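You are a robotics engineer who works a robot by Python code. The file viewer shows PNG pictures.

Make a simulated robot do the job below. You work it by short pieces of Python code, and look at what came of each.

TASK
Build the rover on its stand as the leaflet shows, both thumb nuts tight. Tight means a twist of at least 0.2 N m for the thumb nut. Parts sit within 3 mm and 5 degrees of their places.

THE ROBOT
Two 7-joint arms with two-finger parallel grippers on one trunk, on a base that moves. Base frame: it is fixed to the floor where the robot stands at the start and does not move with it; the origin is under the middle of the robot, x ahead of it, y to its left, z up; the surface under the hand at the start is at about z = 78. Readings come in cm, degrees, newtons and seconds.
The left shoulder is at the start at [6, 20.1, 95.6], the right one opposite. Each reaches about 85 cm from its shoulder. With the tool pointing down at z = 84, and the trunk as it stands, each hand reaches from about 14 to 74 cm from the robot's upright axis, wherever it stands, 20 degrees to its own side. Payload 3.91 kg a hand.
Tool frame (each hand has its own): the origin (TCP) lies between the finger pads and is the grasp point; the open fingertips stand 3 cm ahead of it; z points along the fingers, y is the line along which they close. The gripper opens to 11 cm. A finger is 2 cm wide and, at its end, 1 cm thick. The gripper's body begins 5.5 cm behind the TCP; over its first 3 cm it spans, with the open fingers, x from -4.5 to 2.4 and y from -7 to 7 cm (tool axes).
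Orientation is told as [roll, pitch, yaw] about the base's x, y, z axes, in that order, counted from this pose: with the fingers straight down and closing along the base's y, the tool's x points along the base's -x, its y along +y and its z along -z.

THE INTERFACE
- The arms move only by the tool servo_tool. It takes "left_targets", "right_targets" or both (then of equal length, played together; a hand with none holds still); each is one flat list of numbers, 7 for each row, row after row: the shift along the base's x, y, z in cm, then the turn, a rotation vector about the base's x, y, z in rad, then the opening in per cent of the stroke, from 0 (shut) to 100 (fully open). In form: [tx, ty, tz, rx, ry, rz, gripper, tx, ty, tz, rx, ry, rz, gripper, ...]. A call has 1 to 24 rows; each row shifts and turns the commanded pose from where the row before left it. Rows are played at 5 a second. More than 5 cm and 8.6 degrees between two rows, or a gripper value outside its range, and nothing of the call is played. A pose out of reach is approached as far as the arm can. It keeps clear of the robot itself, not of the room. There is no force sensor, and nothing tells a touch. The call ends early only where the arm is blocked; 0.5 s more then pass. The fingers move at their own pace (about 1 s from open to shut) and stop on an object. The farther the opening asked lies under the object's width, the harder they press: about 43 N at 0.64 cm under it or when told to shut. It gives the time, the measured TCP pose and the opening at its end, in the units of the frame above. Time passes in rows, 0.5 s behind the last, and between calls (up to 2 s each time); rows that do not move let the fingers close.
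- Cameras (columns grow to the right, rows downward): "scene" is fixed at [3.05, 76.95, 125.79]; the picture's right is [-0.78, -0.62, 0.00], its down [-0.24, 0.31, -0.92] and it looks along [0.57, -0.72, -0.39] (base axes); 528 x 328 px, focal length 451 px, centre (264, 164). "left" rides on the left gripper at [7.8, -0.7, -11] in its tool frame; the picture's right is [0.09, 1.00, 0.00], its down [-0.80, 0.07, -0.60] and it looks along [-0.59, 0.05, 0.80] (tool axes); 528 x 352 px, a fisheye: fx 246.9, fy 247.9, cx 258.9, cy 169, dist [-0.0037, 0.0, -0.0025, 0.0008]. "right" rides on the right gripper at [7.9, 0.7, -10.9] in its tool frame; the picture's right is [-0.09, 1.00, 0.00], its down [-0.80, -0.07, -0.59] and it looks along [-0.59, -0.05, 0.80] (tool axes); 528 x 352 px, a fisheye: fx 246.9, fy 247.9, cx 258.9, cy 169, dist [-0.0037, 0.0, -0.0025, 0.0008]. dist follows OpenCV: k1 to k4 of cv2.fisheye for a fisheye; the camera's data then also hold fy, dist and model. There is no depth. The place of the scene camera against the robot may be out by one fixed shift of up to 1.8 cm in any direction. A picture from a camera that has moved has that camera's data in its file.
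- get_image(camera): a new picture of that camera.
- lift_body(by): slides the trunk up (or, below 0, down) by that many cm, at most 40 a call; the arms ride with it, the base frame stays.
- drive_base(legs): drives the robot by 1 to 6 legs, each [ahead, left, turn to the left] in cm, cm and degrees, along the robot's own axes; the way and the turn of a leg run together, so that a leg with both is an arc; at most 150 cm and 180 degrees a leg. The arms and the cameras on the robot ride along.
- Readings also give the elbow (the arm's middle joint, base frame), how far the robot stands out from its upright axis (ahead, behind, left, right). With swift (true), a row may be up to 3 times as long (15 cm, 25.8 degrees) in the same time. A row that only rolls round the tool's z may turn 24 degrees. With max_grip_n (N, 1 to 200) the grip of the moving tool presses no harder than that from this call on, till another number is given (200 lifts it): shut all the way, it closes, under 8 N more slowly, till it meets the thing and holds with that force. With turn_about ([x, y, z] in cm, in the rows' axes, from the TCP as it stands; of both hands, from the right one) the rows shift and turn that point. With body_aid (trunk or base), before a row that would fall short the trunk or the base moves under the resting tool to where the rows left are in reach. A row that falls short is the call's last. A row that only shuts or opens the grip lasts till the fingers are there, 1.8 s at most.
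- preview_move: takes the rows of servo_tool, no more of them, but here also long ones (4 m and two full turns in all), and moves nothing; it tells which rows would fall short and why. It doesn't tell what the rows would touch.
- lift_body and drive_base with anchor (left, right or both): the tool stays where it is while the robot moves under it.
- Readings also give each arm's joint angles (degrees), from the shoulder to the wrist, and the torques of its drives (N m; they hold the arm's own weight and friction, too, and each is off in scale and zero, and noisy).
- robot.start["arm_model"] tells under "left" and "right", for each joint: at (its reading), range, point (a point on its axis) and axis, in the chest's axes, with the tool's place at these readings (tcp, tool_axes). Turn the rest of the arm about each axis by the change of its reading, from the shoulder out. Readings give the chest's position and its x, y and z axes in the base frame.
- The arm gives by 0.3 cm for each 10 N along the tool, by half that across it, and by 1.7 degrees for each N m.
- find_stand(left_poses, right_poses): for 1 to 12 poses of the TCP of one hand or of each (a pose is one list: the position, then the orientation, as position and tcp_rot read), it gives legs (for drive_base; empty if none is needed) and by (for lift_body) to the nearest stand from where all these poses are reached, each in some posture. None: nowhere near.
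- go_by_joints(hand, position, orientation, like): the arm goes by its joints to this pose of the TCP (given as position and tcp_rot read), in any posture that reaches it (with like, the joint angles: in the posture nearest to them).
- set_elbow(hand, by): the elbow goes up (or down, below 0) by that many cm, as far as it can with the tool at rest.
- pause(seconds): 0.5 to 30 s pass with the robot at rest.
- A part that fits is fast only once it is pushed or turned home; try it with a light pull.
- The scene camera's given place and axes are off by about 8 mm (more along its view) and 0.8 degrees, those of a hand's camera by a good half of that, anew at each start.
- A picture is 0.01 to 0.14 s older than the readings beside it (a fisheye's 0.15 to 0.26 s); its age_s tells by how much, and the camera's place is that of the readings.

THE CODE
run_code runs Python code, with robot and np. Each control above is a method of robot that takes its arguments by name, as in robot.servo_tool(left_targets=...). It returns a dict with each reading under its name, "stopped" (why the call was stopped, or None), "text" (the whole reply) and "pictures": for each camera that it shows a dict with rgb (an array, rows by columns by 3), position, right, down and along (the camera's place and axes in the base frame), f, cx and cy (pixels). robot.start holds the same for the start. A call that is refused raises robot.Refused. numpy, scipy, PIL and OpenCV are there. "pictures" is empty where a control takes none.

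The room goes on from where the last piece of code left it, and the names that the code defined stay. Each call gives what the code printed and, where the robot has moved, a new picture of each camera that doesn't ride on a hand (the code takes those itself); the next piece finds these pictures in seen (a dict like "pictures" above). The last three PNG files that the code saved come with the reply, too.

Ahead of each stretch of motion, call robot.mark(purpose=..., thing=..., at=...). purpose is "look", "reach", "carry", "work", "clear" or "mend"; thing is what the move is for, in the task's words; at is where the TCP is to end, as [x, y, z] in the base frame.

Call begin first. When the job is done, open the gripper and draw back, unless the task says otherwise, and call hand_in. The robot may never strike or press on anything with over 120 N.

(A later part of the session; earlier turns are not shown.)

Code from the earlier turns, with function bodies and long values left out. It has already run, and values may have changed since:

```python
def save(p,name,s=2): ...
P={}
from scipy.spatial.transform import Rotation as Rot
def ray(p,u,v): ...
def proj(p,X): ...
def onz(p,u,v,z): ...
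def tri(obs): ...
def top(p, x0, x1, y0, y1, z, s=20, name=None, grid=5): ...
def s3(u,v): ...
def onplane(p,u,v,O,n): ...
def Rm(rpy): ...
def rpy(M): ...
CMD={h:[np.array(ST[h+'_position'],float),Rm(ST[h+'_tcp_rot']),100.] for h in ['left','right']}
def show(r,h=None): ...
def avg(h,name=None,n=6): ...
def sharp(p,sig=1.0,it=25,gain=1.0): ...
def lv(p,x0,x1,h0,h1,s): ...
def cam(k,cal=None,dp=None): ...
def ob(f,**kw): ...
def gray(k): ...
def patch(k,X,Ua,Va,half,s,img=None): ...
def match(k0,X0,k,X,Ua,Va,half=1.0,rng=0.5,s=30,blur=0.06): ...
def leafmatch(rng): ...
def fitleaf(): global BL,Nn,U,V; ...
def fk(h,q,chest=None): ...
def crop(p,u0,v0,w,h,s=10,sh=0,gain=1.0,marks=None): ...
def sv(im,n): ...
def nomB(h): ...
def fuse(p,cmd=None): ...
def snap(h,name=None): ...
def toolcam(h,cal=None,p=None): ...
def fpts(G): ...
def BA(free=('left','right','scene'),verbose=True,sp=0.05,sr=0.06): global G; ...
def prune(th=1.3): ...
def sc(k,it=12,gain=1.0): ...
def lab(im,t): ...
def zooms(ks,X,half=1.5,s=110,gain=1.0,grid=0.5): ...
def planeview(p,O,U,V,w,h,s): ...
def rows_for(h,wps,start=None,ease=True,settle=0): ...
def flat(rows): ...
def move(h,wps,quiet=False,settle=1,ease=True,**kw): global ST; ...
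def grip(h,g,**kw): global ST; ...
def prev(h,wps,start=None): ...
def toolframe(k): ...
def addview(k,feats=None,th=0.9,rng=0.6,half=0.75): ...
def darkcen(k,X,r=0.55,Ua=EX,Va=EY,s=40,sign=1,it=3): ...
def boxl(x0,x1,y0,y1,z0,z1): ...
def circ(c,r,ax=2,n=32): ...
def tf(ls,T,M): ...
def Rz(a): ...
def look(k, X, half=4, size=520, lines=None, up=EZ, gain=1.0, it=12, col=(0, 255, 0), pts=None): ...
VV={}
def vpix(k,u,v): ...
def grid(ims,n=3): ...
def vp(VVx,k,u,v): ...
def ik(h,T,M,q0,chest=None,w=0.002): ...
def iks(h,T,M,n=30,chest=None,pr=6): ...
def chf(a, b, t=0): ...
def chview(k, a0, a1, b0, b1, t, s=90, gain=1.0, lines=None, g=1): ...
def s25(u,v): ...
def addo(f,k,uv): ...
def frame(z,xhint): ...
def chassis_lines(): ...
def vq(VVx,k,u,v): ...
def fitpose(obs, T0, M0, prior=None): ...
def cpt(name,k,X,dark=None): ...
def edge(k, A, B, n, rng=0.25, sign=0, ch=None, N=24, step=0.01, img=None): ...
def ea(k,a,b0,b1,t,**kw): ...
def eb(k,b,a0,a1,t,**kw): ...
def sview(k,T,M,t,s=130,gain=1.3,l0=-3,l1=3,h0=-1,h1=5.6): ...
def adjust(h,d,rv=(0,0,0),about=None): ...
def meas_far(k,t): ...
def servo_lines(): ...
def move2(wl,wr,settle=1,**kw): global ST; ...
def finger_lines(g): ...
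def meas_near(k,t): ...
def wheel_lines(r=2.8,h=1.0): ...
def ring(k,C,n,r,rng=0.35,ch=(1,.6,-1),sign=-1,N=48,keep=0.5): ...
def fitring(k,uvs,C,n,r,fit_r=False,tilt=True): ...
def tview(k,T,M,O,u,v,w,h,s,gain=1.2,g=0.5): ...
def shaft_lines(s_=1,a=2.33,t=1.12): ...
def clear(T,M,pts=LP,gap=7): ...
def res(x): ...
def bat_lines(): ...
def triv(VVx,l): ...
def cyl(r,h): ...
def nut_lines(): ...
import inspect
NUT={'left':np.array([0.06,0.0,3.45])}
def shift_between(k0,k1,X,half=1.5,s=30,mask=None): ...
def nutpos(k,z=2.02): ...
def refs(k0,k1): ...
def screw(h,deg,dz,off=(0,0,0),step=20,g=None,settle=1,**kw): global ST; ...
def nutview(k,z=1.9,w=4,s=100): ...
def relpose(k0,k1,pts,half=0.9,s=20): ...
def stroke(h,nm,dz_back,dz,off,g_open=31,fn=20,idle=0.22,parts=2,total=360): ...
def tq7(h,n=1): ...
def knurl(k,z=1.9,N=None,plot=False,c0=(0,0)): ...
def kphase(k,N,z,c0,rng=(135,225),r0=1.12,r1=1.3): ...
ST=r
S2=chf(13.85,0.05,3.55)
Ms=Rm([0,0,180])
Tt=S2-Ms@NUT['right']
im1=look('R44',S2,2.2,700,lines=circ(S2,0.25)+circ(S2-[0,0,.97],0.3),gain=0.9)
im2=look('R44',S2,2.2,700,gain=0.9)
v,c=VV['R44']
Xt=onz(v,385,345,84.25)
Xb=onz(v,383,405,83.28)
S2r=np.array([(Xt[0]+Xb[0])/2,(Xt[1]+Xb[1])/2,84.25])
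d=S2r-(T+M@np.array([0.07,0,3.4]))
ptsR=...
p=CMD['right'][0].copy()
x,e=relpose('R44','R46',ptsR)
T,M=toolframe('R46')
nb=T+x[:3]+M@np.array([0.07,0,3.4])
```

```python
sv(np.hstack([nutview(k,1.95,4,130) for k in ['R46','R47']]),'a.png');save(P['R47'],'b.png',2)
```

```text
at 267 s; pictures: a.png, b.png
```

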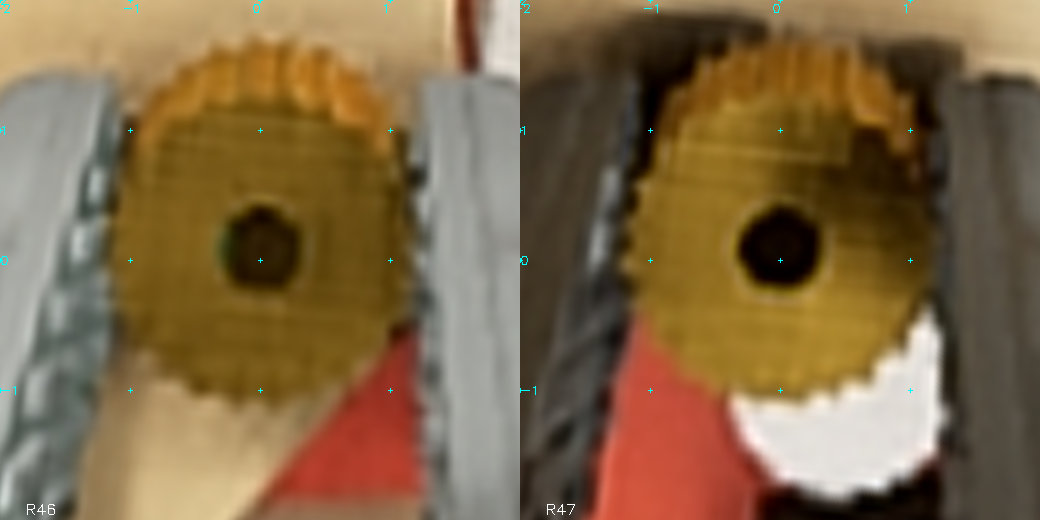

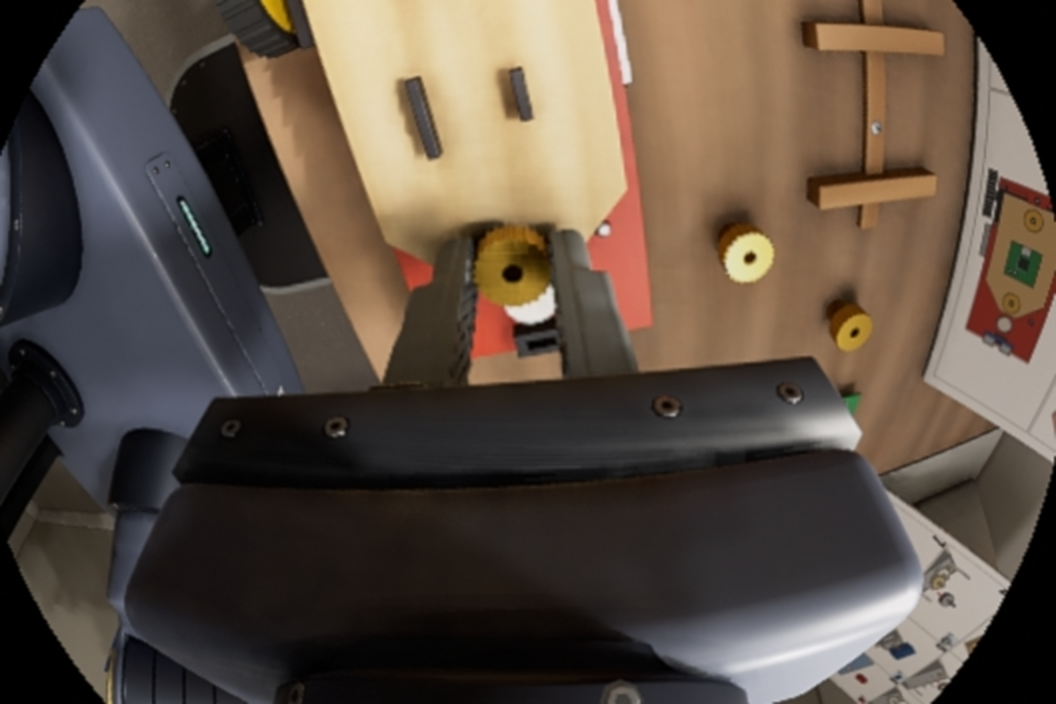

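```python
n=stroke('right','Ra',0.2,-0.095,(0.07,0,0),fn=200,idle=-0.04,parts=1,total=340)
print(toolframe('Ra0')[0],toolframe('Ra1')[0])
if abs(ST['right_joint torques'][6]+0.04)<0.12:
    n=stroke('right','Rb',0.0,-0.095,(0.07,0,0),fn=200,idle=-0.04,parts=1,total=340)
    print(toolframe('Rb0')[0],toolframe('Rb1')[0])
sv(np.hstack([nutview(k,1.95,4,85) for k in ['Ra0','Ra1','Rb0','Rb1'] if k in P]),'a.png')
```

```text
right t 267.5 pos [36.89, 4.22, 86.83] rot [0.0, 0.0, -100.2] gap 3.39 q [-44.2, 37.8, -4.0, 102.4, -15.6, 54.2, 151.6] tq [-4.68, -14.55, 2.58, -3.42, -0.14, 0.01, -0.02]
right t 271.2 pos [36.74, 4.1, 87.13] rot [-0.1, -0.2, -120.1] gap 3.39 q [1.3, 58.9, 65.1, 102.1, -62.2, 82.7, -152.9] tq [-6.24, -16.71, 7.84, -2.09, -0.09, 0.01, -0.04]
   cmd [36.75  4.06 87.1 ] [   0.     0.  -120.3] err [-0.01  0.04  0.03] [-0.1  0.2  0.2]
right t 271.9 pos [36.71, 4.09, 86.98] rot [-0.2, -0.3, -120.1] gap 2.35 q [1.3, 58.9, 65.0, 102.1, -62.2, 82.7, -153.0] tq [-6.84, -15.95, 8.4, -1.94, 0.03, -0.01, -0.04]
right t 275.6 pos [36.88, 4.07, 86.92] rot [0.0, -0.1, -100.5] gap 2.35 q [-44.3, 37.7, -4.1, 102.3, -15.6, 54.5, 152.0] tq [-5.88, -12.72, 3.29, -3.16, 0.27, -0.12, -0.02]
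   cmd [36.77  4.05 87.01] [   0.     0.  -100.3] err [ 0.11  0.02 -0.09] [-0.1  0.  -0.2]
[36.77540613  4.13575138 86.99619719] [36.93606818  4.08510056 86.8733778 ]
right t 276.3 pos [36.78, 4.2, 86.82] rot [-0.1, -0.3, -100.3] gap 3.44 q [-44.3, 37.8, -3.9, 102.3, -15.7, 54.4, 151.8] tq [-3.92, -13.12, 3.09, -3.94, -0.17, 0.11, -0.08]
right t 280.1 pos [36.68, 4.16, 86.94] rot [0.0, -0.2, -120.0] gap 3.44 q [1.4, 59.2, 64.9, 102.5, -62.6, 82.4, -152.9] tq [-6.75, -16.53, 8.31, -2.2, -0.04, 0.05, -0.02]
   cmd [36.75  4.06 87.01] [   0.     0.  -120.3] err [-0.07  0.1  -0.07] [-0.2  0.1  0.3]
right t 280.9 pos [36.73, 4.13, 86.89] rot [0.0, -0.3, -120.1] gap 2.34 q [1.4, 59.2, 64.8, 102.4, -62.6, 82.4, -152.9] tq [-7.64, -16.05, 8.85, -2.19, 0.19, -0.02, -0.09]
right t 284.6 pos [36.73, 4.1, 86.75] rot [0.0, -0.2, -100.4] gap 2.33 q [-44.1, 38.0, -3.9, 102.4, -15.9, 54.1, 152.1] tq [-6.13, -12.86, 3.61, -3.36, 0.29, -0.26, -0.04]
   cmd [36.77  4.05 86.91] [   0.     0.  -100.3] err [-0.04  0.05 -0.16] [-0.2  0.  -0.1]
[36.76334673  4.21013801 86.80299122] [36.78177949  4.142424   86.69618765]
at 285 s; pictures: scene, a.png
```

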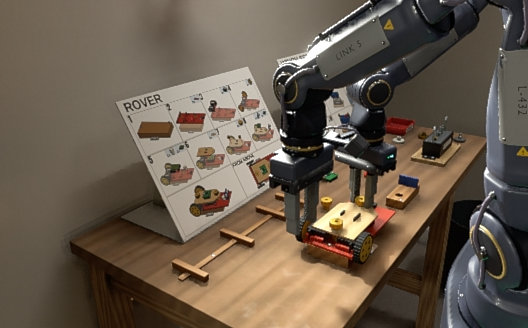

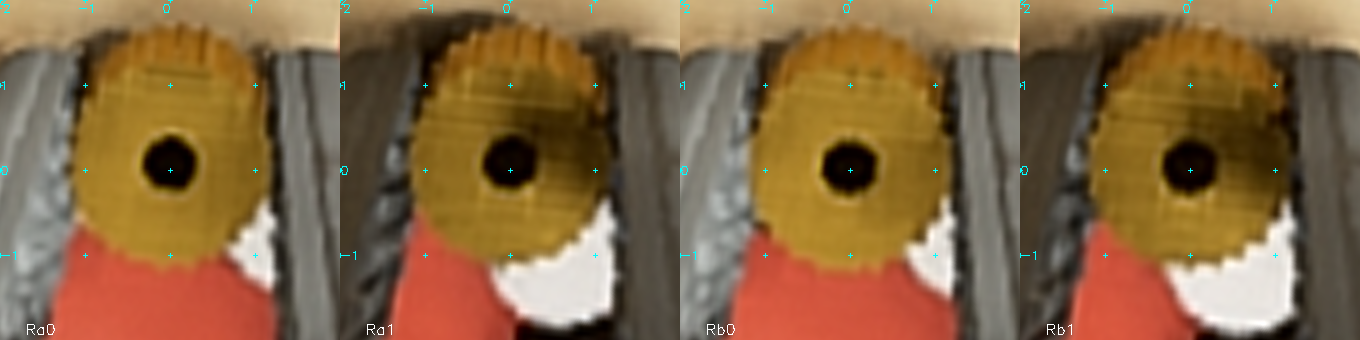

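```python
n=stroke('right','Rc',0.04,-0.095,(0.06,0,0),fn=200,idle=-0.04,parts=2,total=340)
ks=['Rc%d'%i for i in range(n+1)]
for k in ks: print(toolframe(k)[0])
sv(np.hstack([nutview(k,1.95,4,85) for k in ks]),'a.png')
```

```text
right t 285.3 pos [36.59, 4.26, 86.77] rot [0.0, -0.2, -100.1] gap 3.41 q [-44.1, 38.1, -3.8, 102.4, -15.9, 54.1, 151.9] tq [-4.05, -13.54, 2.99, -3.78, -0.18, 0.08, -0.08]
right t 289.2 pos [36.67, 4.02, 86.65] rot [-0.1, 0.0, -120.1] gap 3.41 q [1.4, 59.0, 64.6, 102.5, -62.5, 82.0, -152.9] tq [-5.66, -15.65, 8.02, -2.24, -0.19, 0.01, -0.08]
   cmd [36.75  4.06 86.95] [   0.     0.  -120.3] err [-0.08 -0.04 -0.3 ] [0.1 0.1 0.2]
right t 289.9 pos [36.68, 3.99, 86.67] rot [-0.2, -0.1, -120.0] gap 2.4 q [1.4, 59.0, 64.6, 102.4, -62.4, 82.1, -153.1] tq [-6.21, -16.1, 8.38, -2.3, -0.15, 0.04, -0.03]
right t 291.9 pos [36.79, 4.29, 86.77] rot [-0.2, -0.2, 69.6] gap 2.4 q [-15.7, 43.2, 35.1, 102.4, -42.1, 64.0, 3.4] tq [-5.02, -14.32, 4.7, -1.88, 0.23, 0.6, -0.03]
   cmd [36.8   4.17 86.9 ] [ 0.   0.  69.7] err [-0.01  0.12 -0.13] [ 0.1 -0.3 -0.1]
right t 293.9 pos [36.75, 4.0, 86.72] rot [-0.1, 0.0, -100.5] gap 2.4 q [-43.7, 37.9, -3.6, 102.5, -15.9, 54.0, 152.0] tq [-5.82, -13.28, 3.16, -3.55, 0.07, -0.31, -0.03]
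   cmd [36.77  4.05 86.86] [   0.     0.  -100.3] err [-0.02 -0.05 -0.14] [ 0.   0.1 -0.2]
[36.72288385  4.12961344 86.69273728]
[36.81117426  4.33252679 86.68489791]
[36.7750226   4.0637988  86.62748393]
at 294 s; pictures: scene, a.png
```

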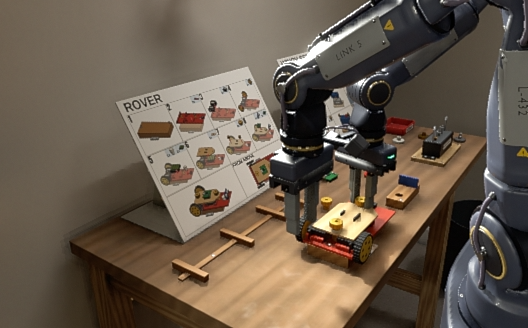

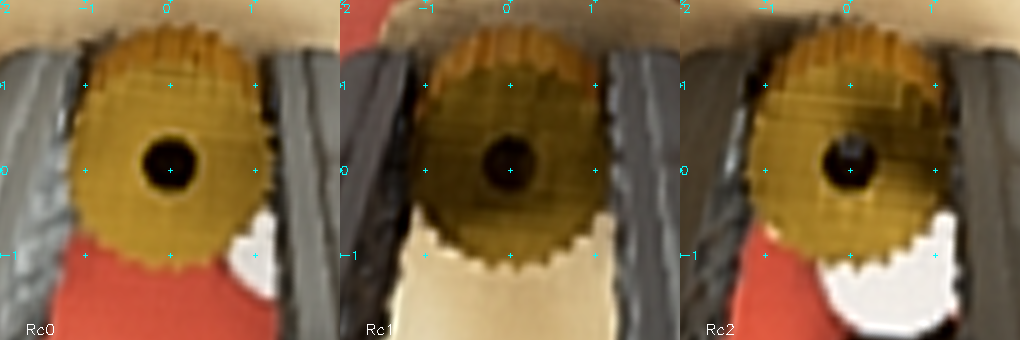

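```python
h='right'
grip(h,31);screw(h,340,0.0,off=(0.06,0,0),step=22.5,settle=0);grip(h,0,max_grip_n=200)
avg(h,'Rd0',4)
for i,dg in enumerate([-100,-60,-60,-60]):
    r=screw(h,dg,dg/3600,off=(0.05,0,0),step=15)
    avg(h,'Rd%d'%(i+1),4)
    if r['stopped'] or abs(r[h+'_joint torques'][6]+0.04)>0.1: print('torque rose');break
ks=['Rd%d'%j for j in range(i+2)]
for k in ks: print(toolframe(k)[0])
sv(np.hstack([nutview(k,1.95,4,70) for k in ks]),'a.png')
```

```text
right t 294.7 pos [36.83, 4.15, 86.62] rot [-0.1, 0.0, -100.5] gap 3.38 q [-43.7, 38.0, -3.6, 102.5, -15.9, 53.9, 152.0] tq [-4.34, -13.52, 2.83, -3.76, -0.13, 0.13, -0.09]
right t 298.3 pos [36.82, 4.21, 86.52] rot [0.1, -0.3, -120.1] gap 3.38 q [1.4, 59.3, 64.6, 102.5, -62.9, 82.1, -152.7] tq [-6.19, -16.11, 8.3, -1.84, -0.12, 0.01, -0.06]
   cmd [36.75  4.06 86.86] [   0.     0.  -120.3] err [ 0.07  0.15 -0.34] [-0.3  0.1  0.2]
right t 299.1 pos [36.79, 4.26, 86.56] rot [0.2, -0.3, -120.1] gap 2.33 q [1.2, 59.3, 64.5, 102.4, -62.9, 82.2, -152.6] tq [-6.25, -16.07, 8.95, -1.64, 0.11, -0.1, -0.07]
right t 300.9 pos [36.65, 4.33, 86.53] rot [0.1, -0.1, 139.9] gap 2.33 q [-6.5, 49.6, 49.4, 102.5, -51.9, 71.2, -59.8] tq [-5.54, -16.42, 6.91, -2.98, -0.03, 0.23, 0.02]
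   cmd [36.74  4.14 86.83] [  0.    0.  139.7] err [-0.09  0.19 -0.3 ] [-0.   0.1  0.2]
right t 302.1 pos [36.77, 4.14, 86.56] rot [0.2, -0.1, 79.8] gap 2.32 q [-13.9, 44.3, 37.5, 102.5, -43.8, 64.8, -5.7] tq [-5.76, -15.98, 6.04, -2.61, 0.31, 0.44, 0.08]
   cmd [36.79  4.15 86.81] [ 0.   0.  79.7] err [-0.02 -0.01 -0.25] [0.1 0.2 0.1]
torque rose
[36.86352348  4.1938392  86.49449987]
[36.73297613  4.33328477 86.43375209]
[36.83888971  4.19253268 86.47053227]
at 302 s; pictures: scene, a.png
```

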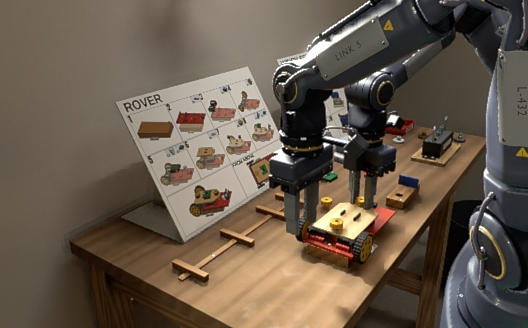

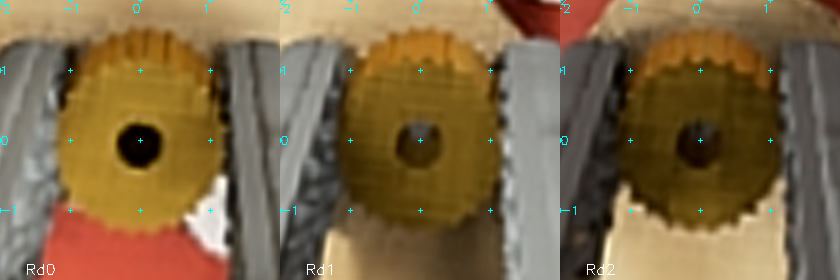

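```python
def kp(k,c0=(0,0),z=1.85):
    a=kphase(k,24,z,c0);b=kphase(k,24,z+.55,c0,(-45,45),1.15,1.25);c_=kphase(k,24,z+.95,c0,(-45,45),1.12,1.3)
    print(k,'far',round(abs(a)*100,1),round(np.degrees(np.angle(a))/24,1),'near',round(abs(b)*100,1),round(np.degrees(np.angle(b))/24,1),'lower',round(abs(c_)*100,1),round(np.degrees(np.angle(c_))/24,1))
for k in ['Rd0','Rd1','Rd2']: kp(k,(0.0,0))
for i,dg in enumerate([-20,-20,-10]):
    r=screw(h,dg,dg/3600,off=(0.03,0,0),step=7,settle=1)
    avg(h,'Re%d'%i,6);kp('Re%d'%i)
    if r['stopped'] or r[h+'_joint torques'][6]>0.33: break
sv(np.hstack([nutview('Re%d'%j,1.85,4,100) for j in range(i+1)]),'a.png')
```

```text
Rd0 far 0.8 -7.3 near 2.8 4.0 lower 3.3 3.2
Rd1 far 0.8 0.9 near 0.1 0.4 lower 2.4 1.7
Rd2 far 5.4 1.0 near 0.5 2.3 lower 1.2 3.0
right t 303.1 pos [36.8, 4.13, 86.56] rot [0.1, -0.1, 59.9] gap 2.32 q [-16.3, 43.1, 34.1, 102.5, -41.5, 63.3, 12.3] tq [-6.61, -15.36, 6.47, -2.27, 0.55, 0.26, 0.08]
   cmd [36.8   4.15 86.81] [ 0.   0.  59.7] err [ 0.   -0.02 -0.25] [0.1 0.  0.2]
Re0 far 1.8 1.0 near 0.2 3.6 lower 1.3 2.0
right t 304.0 pos [36.82, 4.11, 86.55] rot [0.1, -0.2, 40.1] gap 2.32 q [-19.5, 41.7, 29.3, 102.6, -38.4, 61.5, 29.9] tq [-6.47, -15.38, 5.75, -2.43, 0.5, 0.26, 0.16]
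   cmd [36.81  4.14 86.8 ] [ 0.   0.  39.7] err [ 0.01 -0.03 -0.25] [ 0.2 -0.1  0.4]
Re1 far 0.0 -0.9 near 2.7 -1.3 lower 2.9 0.7
right t 304.8 pos [36.89, 4.29, 86.54] rot [0.0, -0.2, 29.9] gap 2.32 q [-21.3, 41.1, 26.9, 102.6, -36.8, 60.6, 38.9] tq [-6.39, -15.19, 5.76, -2.6, 0.54, 0.25, 0.15]
   cmd [36.81  4.14 86.8 ] [ 0.   0.  29.7] err [ 0.08  0.15 -0.26] [ 0.1 -0.2  0.2]
Re2 far 0.6 -6.2 near 2.0 -1.6 lower 2.9 1.4
at 305 s; pictures: scene, a.png
```

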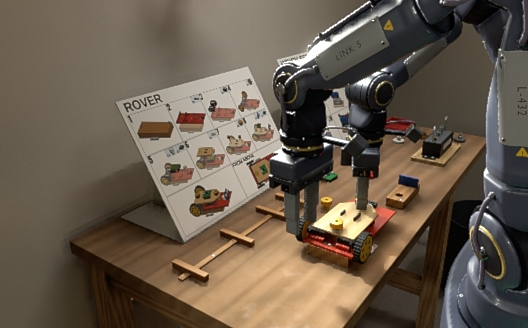

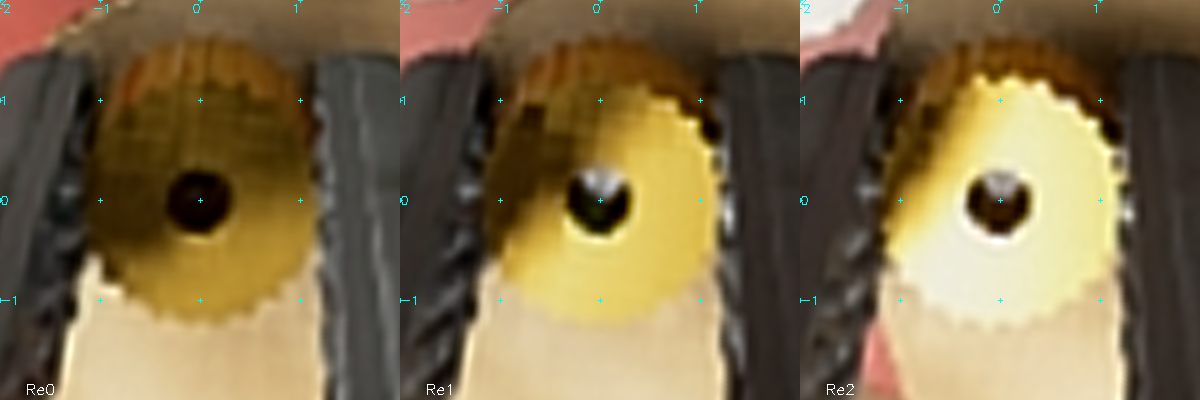

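```python
for i,dg in enumerate([-35,-25,-20]):
    r=screw(h,dg,dg/3600,off=(0.03,0,0),step=9,settle=1)
    avg(h,'Rf%d'%i,6);kp('Rf%d'%i)
    if r['stopped'] or r[h+'_joint torques'][6]>0.31: break
sv(np.hstack([nutview('Rf%d'%j,1.85,4,100) for j in range(i+1)]),'a.png')
```

```text
right t 305.9 pos [36.9, 4.24, 86.54] rot [0.1, -0.1, -4.9] gap 2.32 q [-26.2, 39.8, 20.1, 102.6, -32.5, 58.4, 70.2] tq [-6.18, -15.16, 5.33, -3.41, 0.43, -0.06, 0.2]
   cmd [36.81  4.12 86.79] [ 0.   0.  -5.3] err [ 0.09  0.12 -0.25] [ 0.1 -0.1  0.4]
Rf0 far 0.9 -6.3 near 1.4 -2.6 lower 1.4 -2.3
right t 306.8 pos [36.77, 4.13, 86.51] rot [0.1, -0.2, -29.6] gap 2.33 q [-30.7, 38.9, 13.9, 102.6, -28.4, 56.9, 91.5] tq [-6.91, -15.17, 5.67, -3.59, 0.73, -0.32, 0.27]
   cmd [36.81  4.11 86.78] [  0.    0.  -30.3] err [-0.04  0.02 -0.27] [-0.  -0.2  0.7]
Rf1 far 1.8 -6.3 near 0.9 2.6 lower 0.3 5.2
right t 307.7 pos [36.63, 4.21, 86.71] rot [-0.1, -0.1, -49.8] gap 2.33 q [-34.7, 38.6, 8.9, 102.5, -24.8, 56.0, 109.1] tq [-5.54, -14.62, 3.57, -3.85, 0.05, 0.04, 0.09]
   cmd [36.8   4.1  86.77] [  0.    0.  -50.3] err [-0.17  0.11 -0.06] [-0.1  0.   0.5]
Rf2 far 0.0 -3.6 near 4.0 -3.4 lower 0.7 -0.0
at 308 s; pictures: scene, a.png
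```

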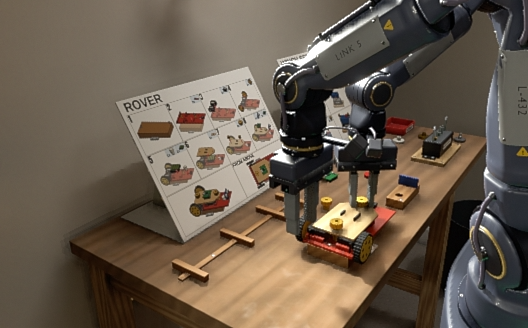

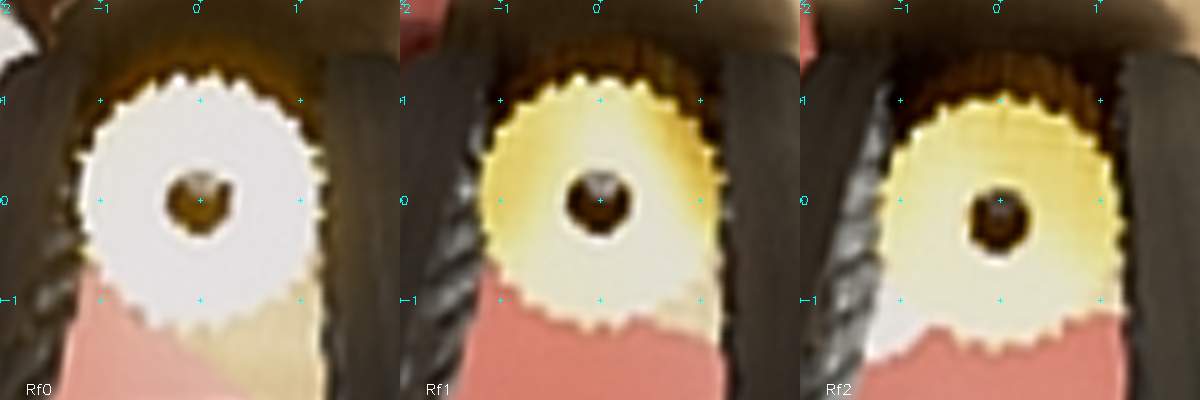

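```python
X0=[35.3,-17,81.3]
ks=['R46','R44','R27','R22','right0','S']
ims=[look(k,X0,4,520,gain=1.2) for k in ks]
VVs=dict(VV)
sv(np.vstack([np.hstack(ims[:3]),np.hstack(ims[3:])]),'a.png')
for k in ks: print(k,np.round(cam(k)['position'],1))
```

```text
R46 [44.1  3.4 98.6]
R44 [ 44.3   3.5 101.9]
R27 [ 34.5 -18.5  96.9]
R22 [ 45.7 -22.9 104.4]
right0 [ 29.3  -8.3 118.3]
S [ 47.6   7.8 114.9]
at 308 s; pictures: a.png
```

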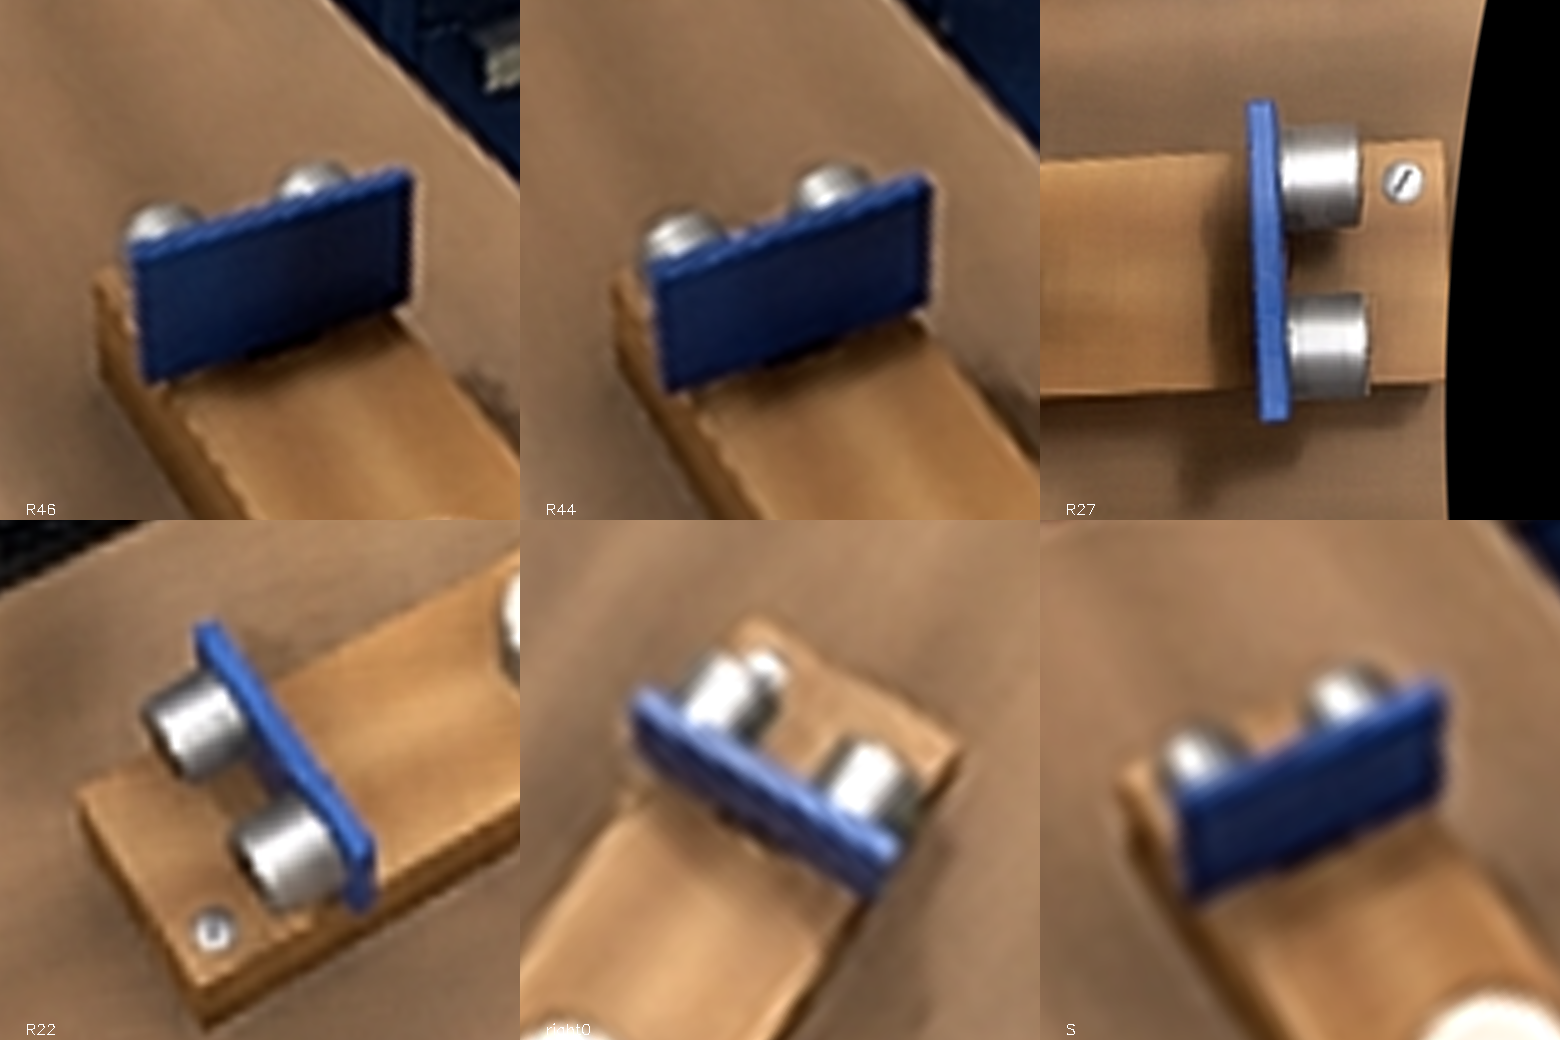

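```python
A,e=triv(VVs,[('R46',136,255),('R44',136,265),('R27',208,101),('R22',375,328)]);print(A,e)
B,e=triv(VVs,[('R46',413,177),('R44',413,183),('R27',220,421),('R22',217,103)]);print(B,e)
C_,e=triv(VVs,[('R46',147,386),('R44',148,393),('R22',377,378)]);print(C_,e)
print(np.linalg.norm(A-B),np.degrees(np.arctan2(*(A-B)[[1,0]])))
z=(A[2]+B[2])/2
for u,v_ in [(208,101),(234,100),(220,421),(247,420)]: print(onz(VVs['R27'][0],u,v_,z))
```

```text
[ 37.53561966 -16.38619594  82.50766142] [[0.1, -0.3], [-0.2, -0.3], [-0.1, -0.4], [0.1, 0.7]]
[ 32.99662157 -16.53268015  82.44377109] [[-0.3, -0.6], [0.2, -0.1], [-0.7, 0.1], [0.5, 1.0]]
[ 37.5135146  -16.1364644   80.16212178] [[-0.2, -0.1], [0.2, 0.3], [-0.1, -0.2]]
4.541810569554306 1.848428894776621
[ 37.53686255 -16.35915355  82.47571625]
[ 37.54387743 -16.73646838  82.47571625]
[ 32.95822222 -16.54294302  82.47571625]
[ 32.97607914 -16.92749202  82.47571625]
at 308 s; pictures: none, as the robot has not moved
```

```python
robot.mark(purpose='clear',thing='thumb nut',at=[36.6,2.5,90])
grip('right',33)
r=move('right',[([36.78,4.0,89.3],None,None,1.8),([36.6,1.5,90.3],[0,0,-43],None,3)],settle=0,ease=False,quiet=True)
robot.mark(purpose='reach',thing='ultrasonic sensor',at=[35.28,-17.08,83.65])
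r=move('right',[([35.9,-10,89.8],[0,0,-12],None,3),([35.33,-17.08,86.6],[0,0,2.3],31,2.5)],settle=3)
avg('right','R50',8);avg('left','h2',6)
save(P['R50'],'b.png',2)
ims=[look('R50',[35.25,-17,81.3],3.5,700,gain=1.1),look('h2',chf(8.6,0,3),8,700,gain=0.9)]
sv(np.hstack(ims),'a.png')
```

```text
right t 308.4 pos [36.64, 4.21, 86.76] rot [-0.2, -0.1, -50.2] gap 3.65 q [-34.8, 38.6, 8.8, 102.4, -24.6, 56.1, 109.5] tq [-5.02, -14.17, 3.59, -3.64, -0.12, 0.05, -0.03]
right t 312.1 pos [35.45, -17.02, 86.38] rot [0.3, 0.0, 2.4] gap 3.42 q [-1.5, 15.4, 13.0, 122.2, -29.4, 51.7, 32.1] tq [-4.05, -9.01, 3.73, -3.14, -0.1, 0.09, -0.01]
   cmd [ 35.33 -17.08  86.6 ] [0.  0.  2.3] err [ 0.12  0.06 -0.22] [0.3 0.  0.1] 13 rows
at 312 s; pictures: scene, b.png, a.png
```

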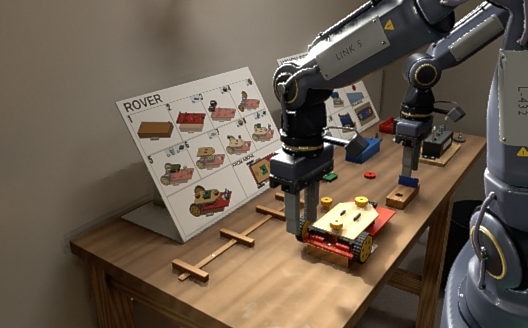

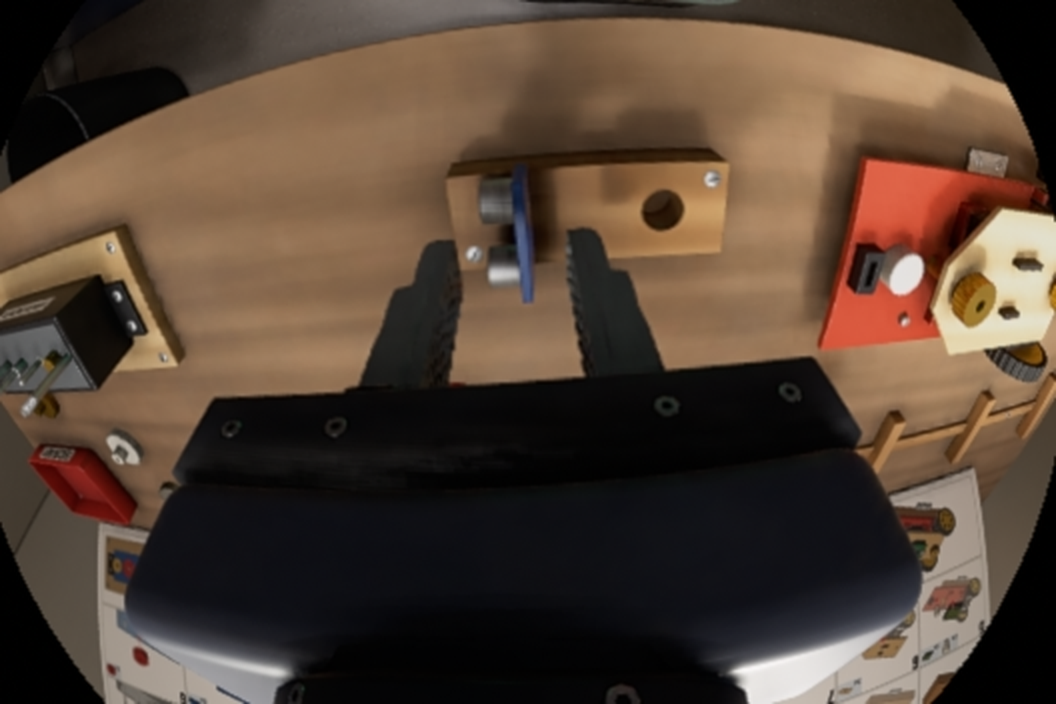

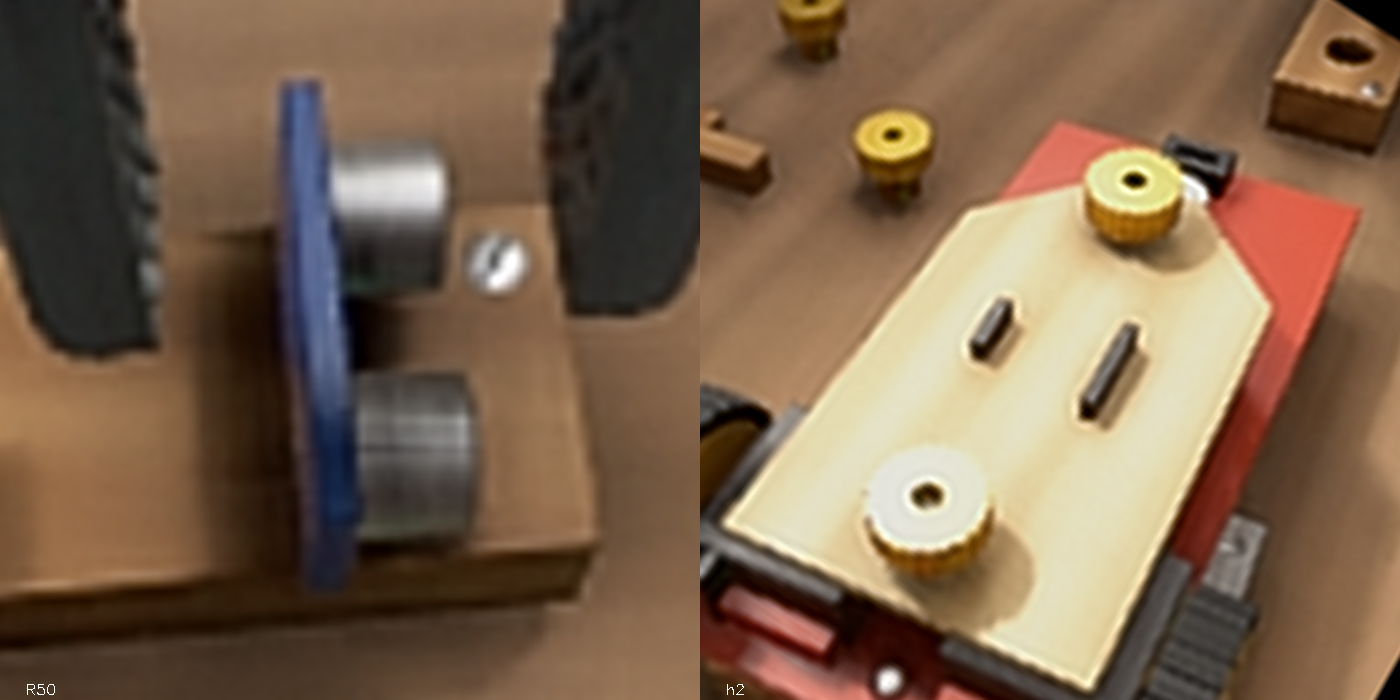

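```python
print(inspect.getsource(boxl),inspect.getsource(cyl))
def sens_lines(plug=False):
    # origin: centre of the board's bottom edge; x along width, y to the back, z up
    ls=boxl(-2.27,2.27,-.2,.2,0,2.3)
    for sx in (-1.25,1.25):
        ls+=circ([sx,-1.4,1.2],0.78,1)+circ([sx,-.2,1.2],0.78,1)
    if plug: ls+=boxl(-.55,.55,-.17,.17,-.8,0)
    return ls
def RxM(d): return Rot.from_rotvec([np.radians(d),0,0]).as_matrix()
SB=np.array([35.26,-16.42,80.18]);SM=Rot.from_rotvec([0,0,np.radians(2.2)]).as_matrix()@RxM(5)
ims=[look(k,[35.25,-17,81.3],3.3,520,lines=tf(sens_lines(),SB,SM),gain=1.2) for k in ['R50','R27','R22','R46']]
sv(np.vstack([np.hstack(ims[:2]),np.hstack(ims[2:])]),'a.png')
print(toolframe('R50'))
```

```text
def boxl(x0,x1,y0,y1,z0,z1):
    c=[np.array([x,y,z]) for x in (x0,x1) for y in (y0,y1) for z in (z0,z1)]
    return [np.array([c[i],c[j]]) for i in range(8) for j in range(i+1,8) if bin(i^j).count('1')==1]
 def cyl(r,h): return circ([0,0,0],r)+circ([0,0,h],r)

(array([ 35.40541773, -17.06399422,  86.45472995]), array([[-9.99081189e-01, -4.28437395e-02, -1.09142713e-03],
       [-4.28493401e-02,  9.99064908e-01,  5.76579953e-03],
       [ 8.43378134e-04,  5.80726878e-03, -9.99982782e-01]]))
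at 312 s; pictures: a.png
```

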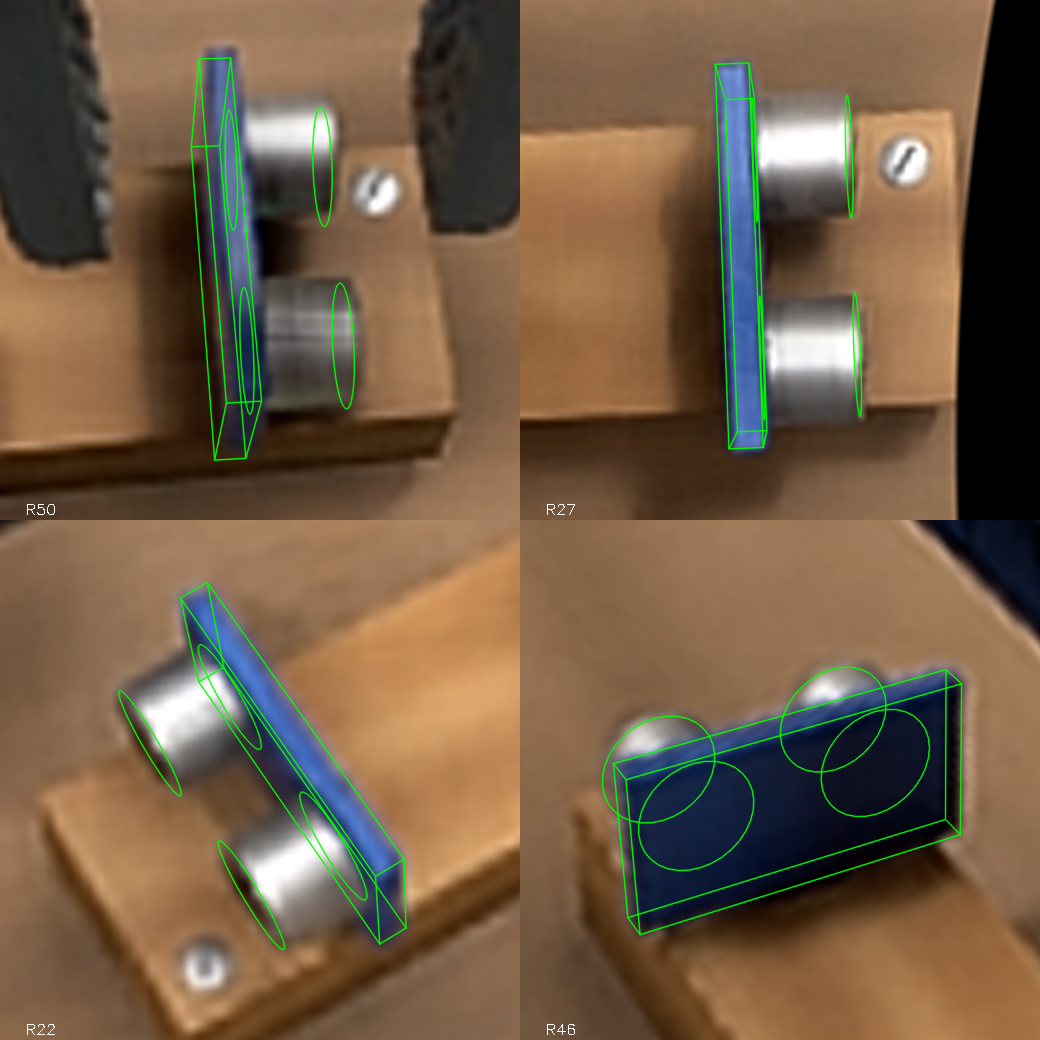

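```python
robot.mark(purpose='reach',thing='rear thumb nut',at=[36.41,14.59,86.7])
r=move('left',[([36.5,17.5,90.3],[0,0,-33],None,3),([36.34,14.68,89.0],[0,0,-45],None,2),([36.34,14.68,86.72],[0,0,-45],33,1.3)],settle=2)
avg('left','i0',6)
T,M=toolframe('i0');print(T,nutpos('i0',T[2]-84.73))
sv(nutview('i0',T[2]-84.73,5,120),'a.png')
```

```text
left t 314.8 pos [36.42, 14.6, 86.67] rot [-0.1, 0.2, -45.3] gap 3.62 q [-42.8, 20.7, -30.5, 119.1, -12.3, 48.3, -23.1] tq [-3.24, -5.38, 0.73, -4.11, -0.15, -0.23, 0.23]
   cmd [36.34 14.68 86.72] [  0.   0. -45.] err [ 0.08 -0.08 -0.05] [ 0.1  0.2 -0.3] 13 rows
[36.50678566 14.59050025 86.67609839] (array([0.041, 0.034, 1.946]), np.float32(0.59))
at 315 s; pictures: scene, a.png
```

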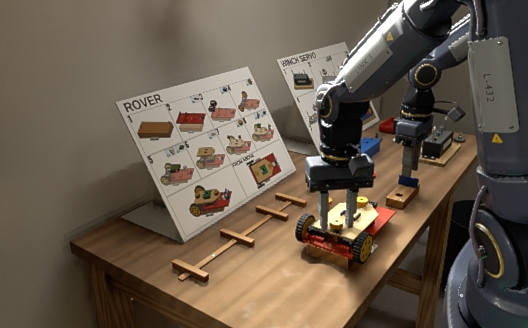

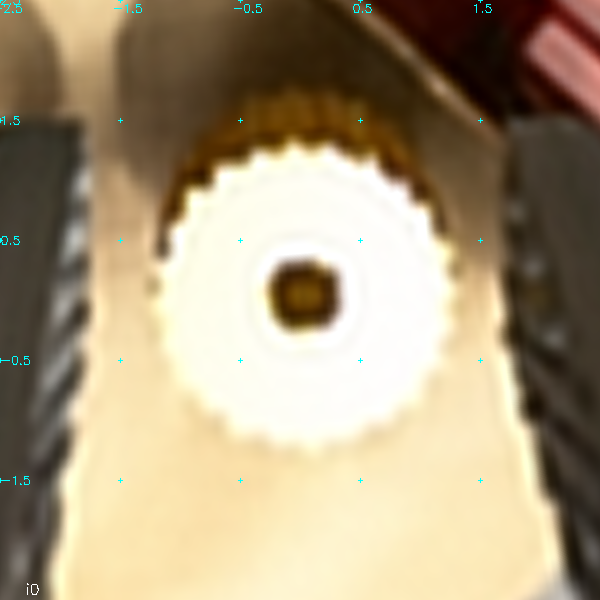

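```python
robot.mark(purpose='work',thing='rear thumb nut',at=[36.41,14.59,86.7])
grip('left',0,max_grip_n=200)
for i,dg in enumerate([-12,-16,-16]):
    r=screw('left',dg,dg/3600,off=(0.04,0.0,0),step=6,settle=1)
    avg('left','j%d'%i,6);kp('j%d'%i,(0.04,0),1.95)
    if r['stopped'] or r['left_joint torques'][6]<-0.13: break
sv(np.hstack([nutview('j%d'%j,1.95,4,100) for j in range(i+1)]),'a.png')
```

```text
left t 316.0 pos [36.57, 14.62, 86.69] rot [-0.2, 0.3, -45.3] gap 2.29 q [-42.7, 20.7, -30.5, 119.2, -12.3, 48.4, -23.2] tq [-3.38, -4.81, 0.86, -3.92, -0.19, -0.26, 0.3]
left t 316.8 pos [36.59, 14.6, 86.69] rot [0.0, -0.1, -56.6] gap 2.29 q [-40.4, 20.2, -27.7, 119.2, -13.6, 48.4, -33.3] tq [-3.53, -4.84, 2.07, -3.7, -0.19, -0.46, -0.15]
   cmd [36.33 14.67 86.72] [  0.   0. -57.] err [ 0.26 -0.07 -0.03] [-0.1 -0.1  0.4]
j0 far 0.3 4.4 near 1.4 3.8 lower 4.6 4.8
at 317 s; pictures: scene, a.png
```

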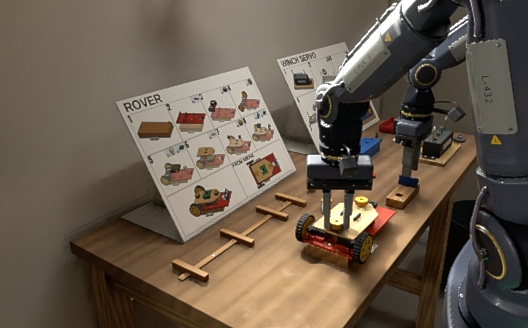

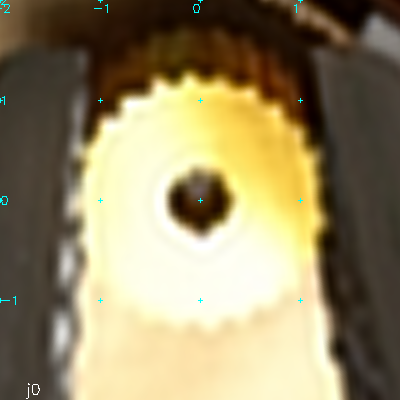

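```python
robot.mark(purpose='reach',thing='ultrasonic sensor',at=[35.38,-17.12,83.65])
pl,Ml=adjust('left',[0.08,0,0],(0,0,0.6))
r=move2([(pl,Ml,None)],[([35.30,-17.16,83.83],None,30,1.3)],settle=3)
avg('right','R51',8)
T,M=toolframe('R51');print(T)
SB2=np.array([35.38,-16.50,80.18])
sv(look('R51',[35.25,-17,81.3],3.5,700,lines=tf(sens_lines(),SB2,SM)+tf(finger_lines(ST['right_finger_gap']),T,M),gain=1.3),'a.png')
SO=chf(19.17,0.07,1.0);print(SO)
prev('right',[([35.3,-17.1,87.5],None),([37,-1.9,88],None),([37,-1.9,85.2],None)])
```

```text
left t 318.4 pos [36.59, 14.59, 86.69] rot [-0.1, 0.0, -56.9] gap 2.29 q [-40.3, 20.2, -27.6, 119.2, -13.6, 48.4, -33.6] tq [-3.19, -4.58, 1.19, -4.65, -0.09, -0.78, 0.21]
right t 318.4 pos [35.17, -17.12, 83.64] rot [0.4, 0.3, 2.4] gap 3.34 q [-1.3, 19.2, 11.3, 123.9, -32.5, 46.6, 34.3] tq [-4.05, -10.47, 3.66, -2.79, -0.09, 0.06, -0.07]
    left err [ 0.18 -0.08 -0.03] [-0.1  0.1 -0.5]
    right err [-0.13  0.04 -0.19] [0.4 0.3 0.1]
[ 35.27372816 -17.05775065  83.57544387]
[37.05161394 -1.21292964 81.7       ]
every row is in reach
at 318 s; pictures: scene, a.png
```

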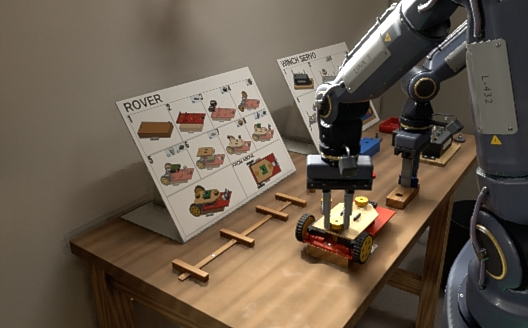

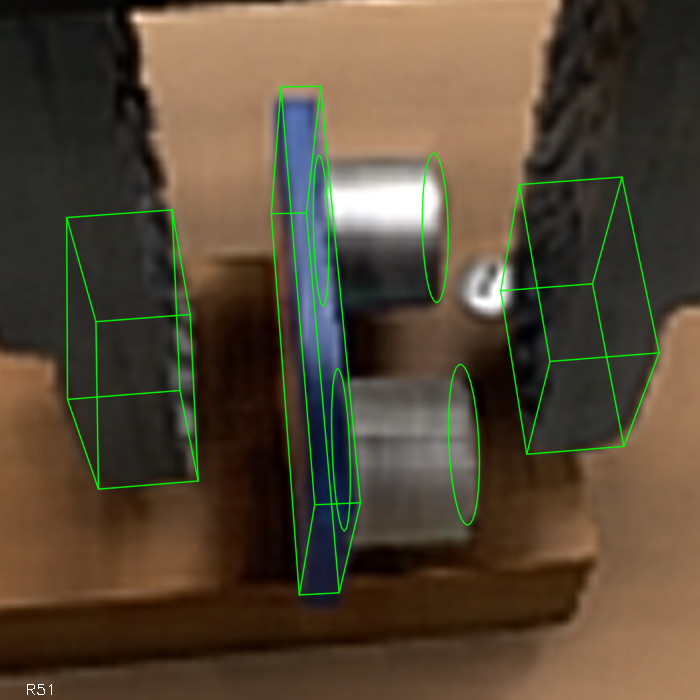

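```python
r=grip('right',0)
ST=robot.pause(seconds=0.5)
avg('right','R52',8)
T,M=toolframe('R52');print(T)
# sensor frame in the tool: x_s=-x_t, y_s=y_t, z_s=-z_t
STM=np.diag([-1.,1,-1]);STp=np.array([0.0,0.6,T[2]-80.18])
sv(look('R52',T+M@np.array([0,0,2.3]),3.5,800,lines=tf(sens_lines(),T+M@STp,M@STM),gain=1.4),'a.png')
```

```text
right t 319.9 pos [35.1, -17.16, 83.7] rot [0.1, 0.2, 2.5] gap 1.51 q [-1.6, 19.2, 11.2, 124.1, -32.8, 46.7, 34.8] tq [-4.94, -8.81, 4.08, -2.88, 0.05, -0.13, -0.01]
[ 35.21310794 -17.11153461  83.66148687]
at 320 s; pictures: scene, a.png
```

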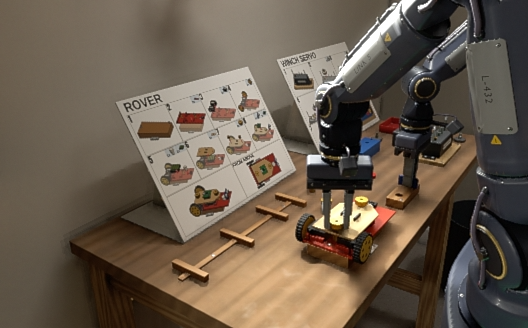

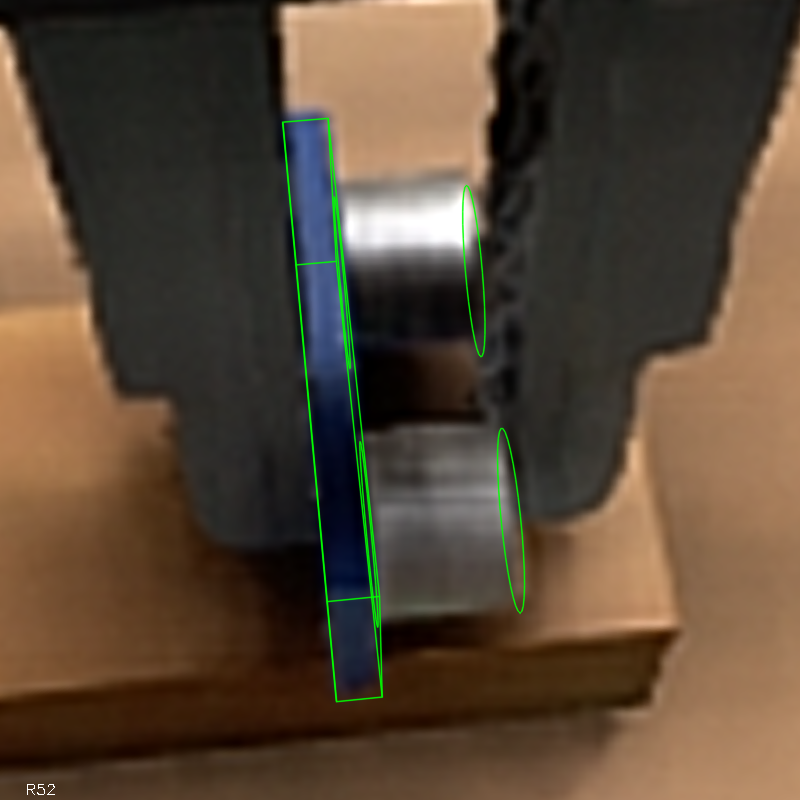

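```python
robot.mark(purpose='carry',thing='ultrasonic sensor',at=[37.05,-1.8,85.2])
p=CMD['right'][0]
r=move('right',[(p+[-0.03,0.02,1.5],None,None,0.6),(p+[0.3,3.0,4.2],None,None,1.8)],settle=3)
avg('right','R53',8);avg('scene','sc53',8)
T,M=toolframe('R53');print(T)
ims=[look('R53',T+M@np.array([0,0,2.3]),3.5,520,lines=tf(sens_lines(),T+M@STp,M@STM),gain=1.3),
 top(sc('R53',12,1.3),32.5,38,-19.25,-13.75,80.05,520/5.5,None,1)[:520,:520],
 look('sc53',T+M@np.array([0,0,3]),4,520,gain=1.6)]
sv(np.hstack(ims),'a.png');save(P['R53'],'b.png',2)
```

```text
right t 322.5 pos [35.46, -14.0, 87.74] rot [0.2, 0.2, 2.5] gap 1.51 q [-6.3, 16.8, 14.7, 119.7, -28.3, 54.9, 37.0] tq [-3.75, -9.39, 3.62, -3.17, -0.13, 0.05, -0.04]
   cmd [ 35.6  -14.16  88.03] [0.  0.  2.3] err [-0.14  0.16 -0.29] [0.2 0.2 0.2] 10 rows
[ 35.54503138 -13.96797721  87.74761354]
at 323 s; pictures: scene, a.png, b.png
```

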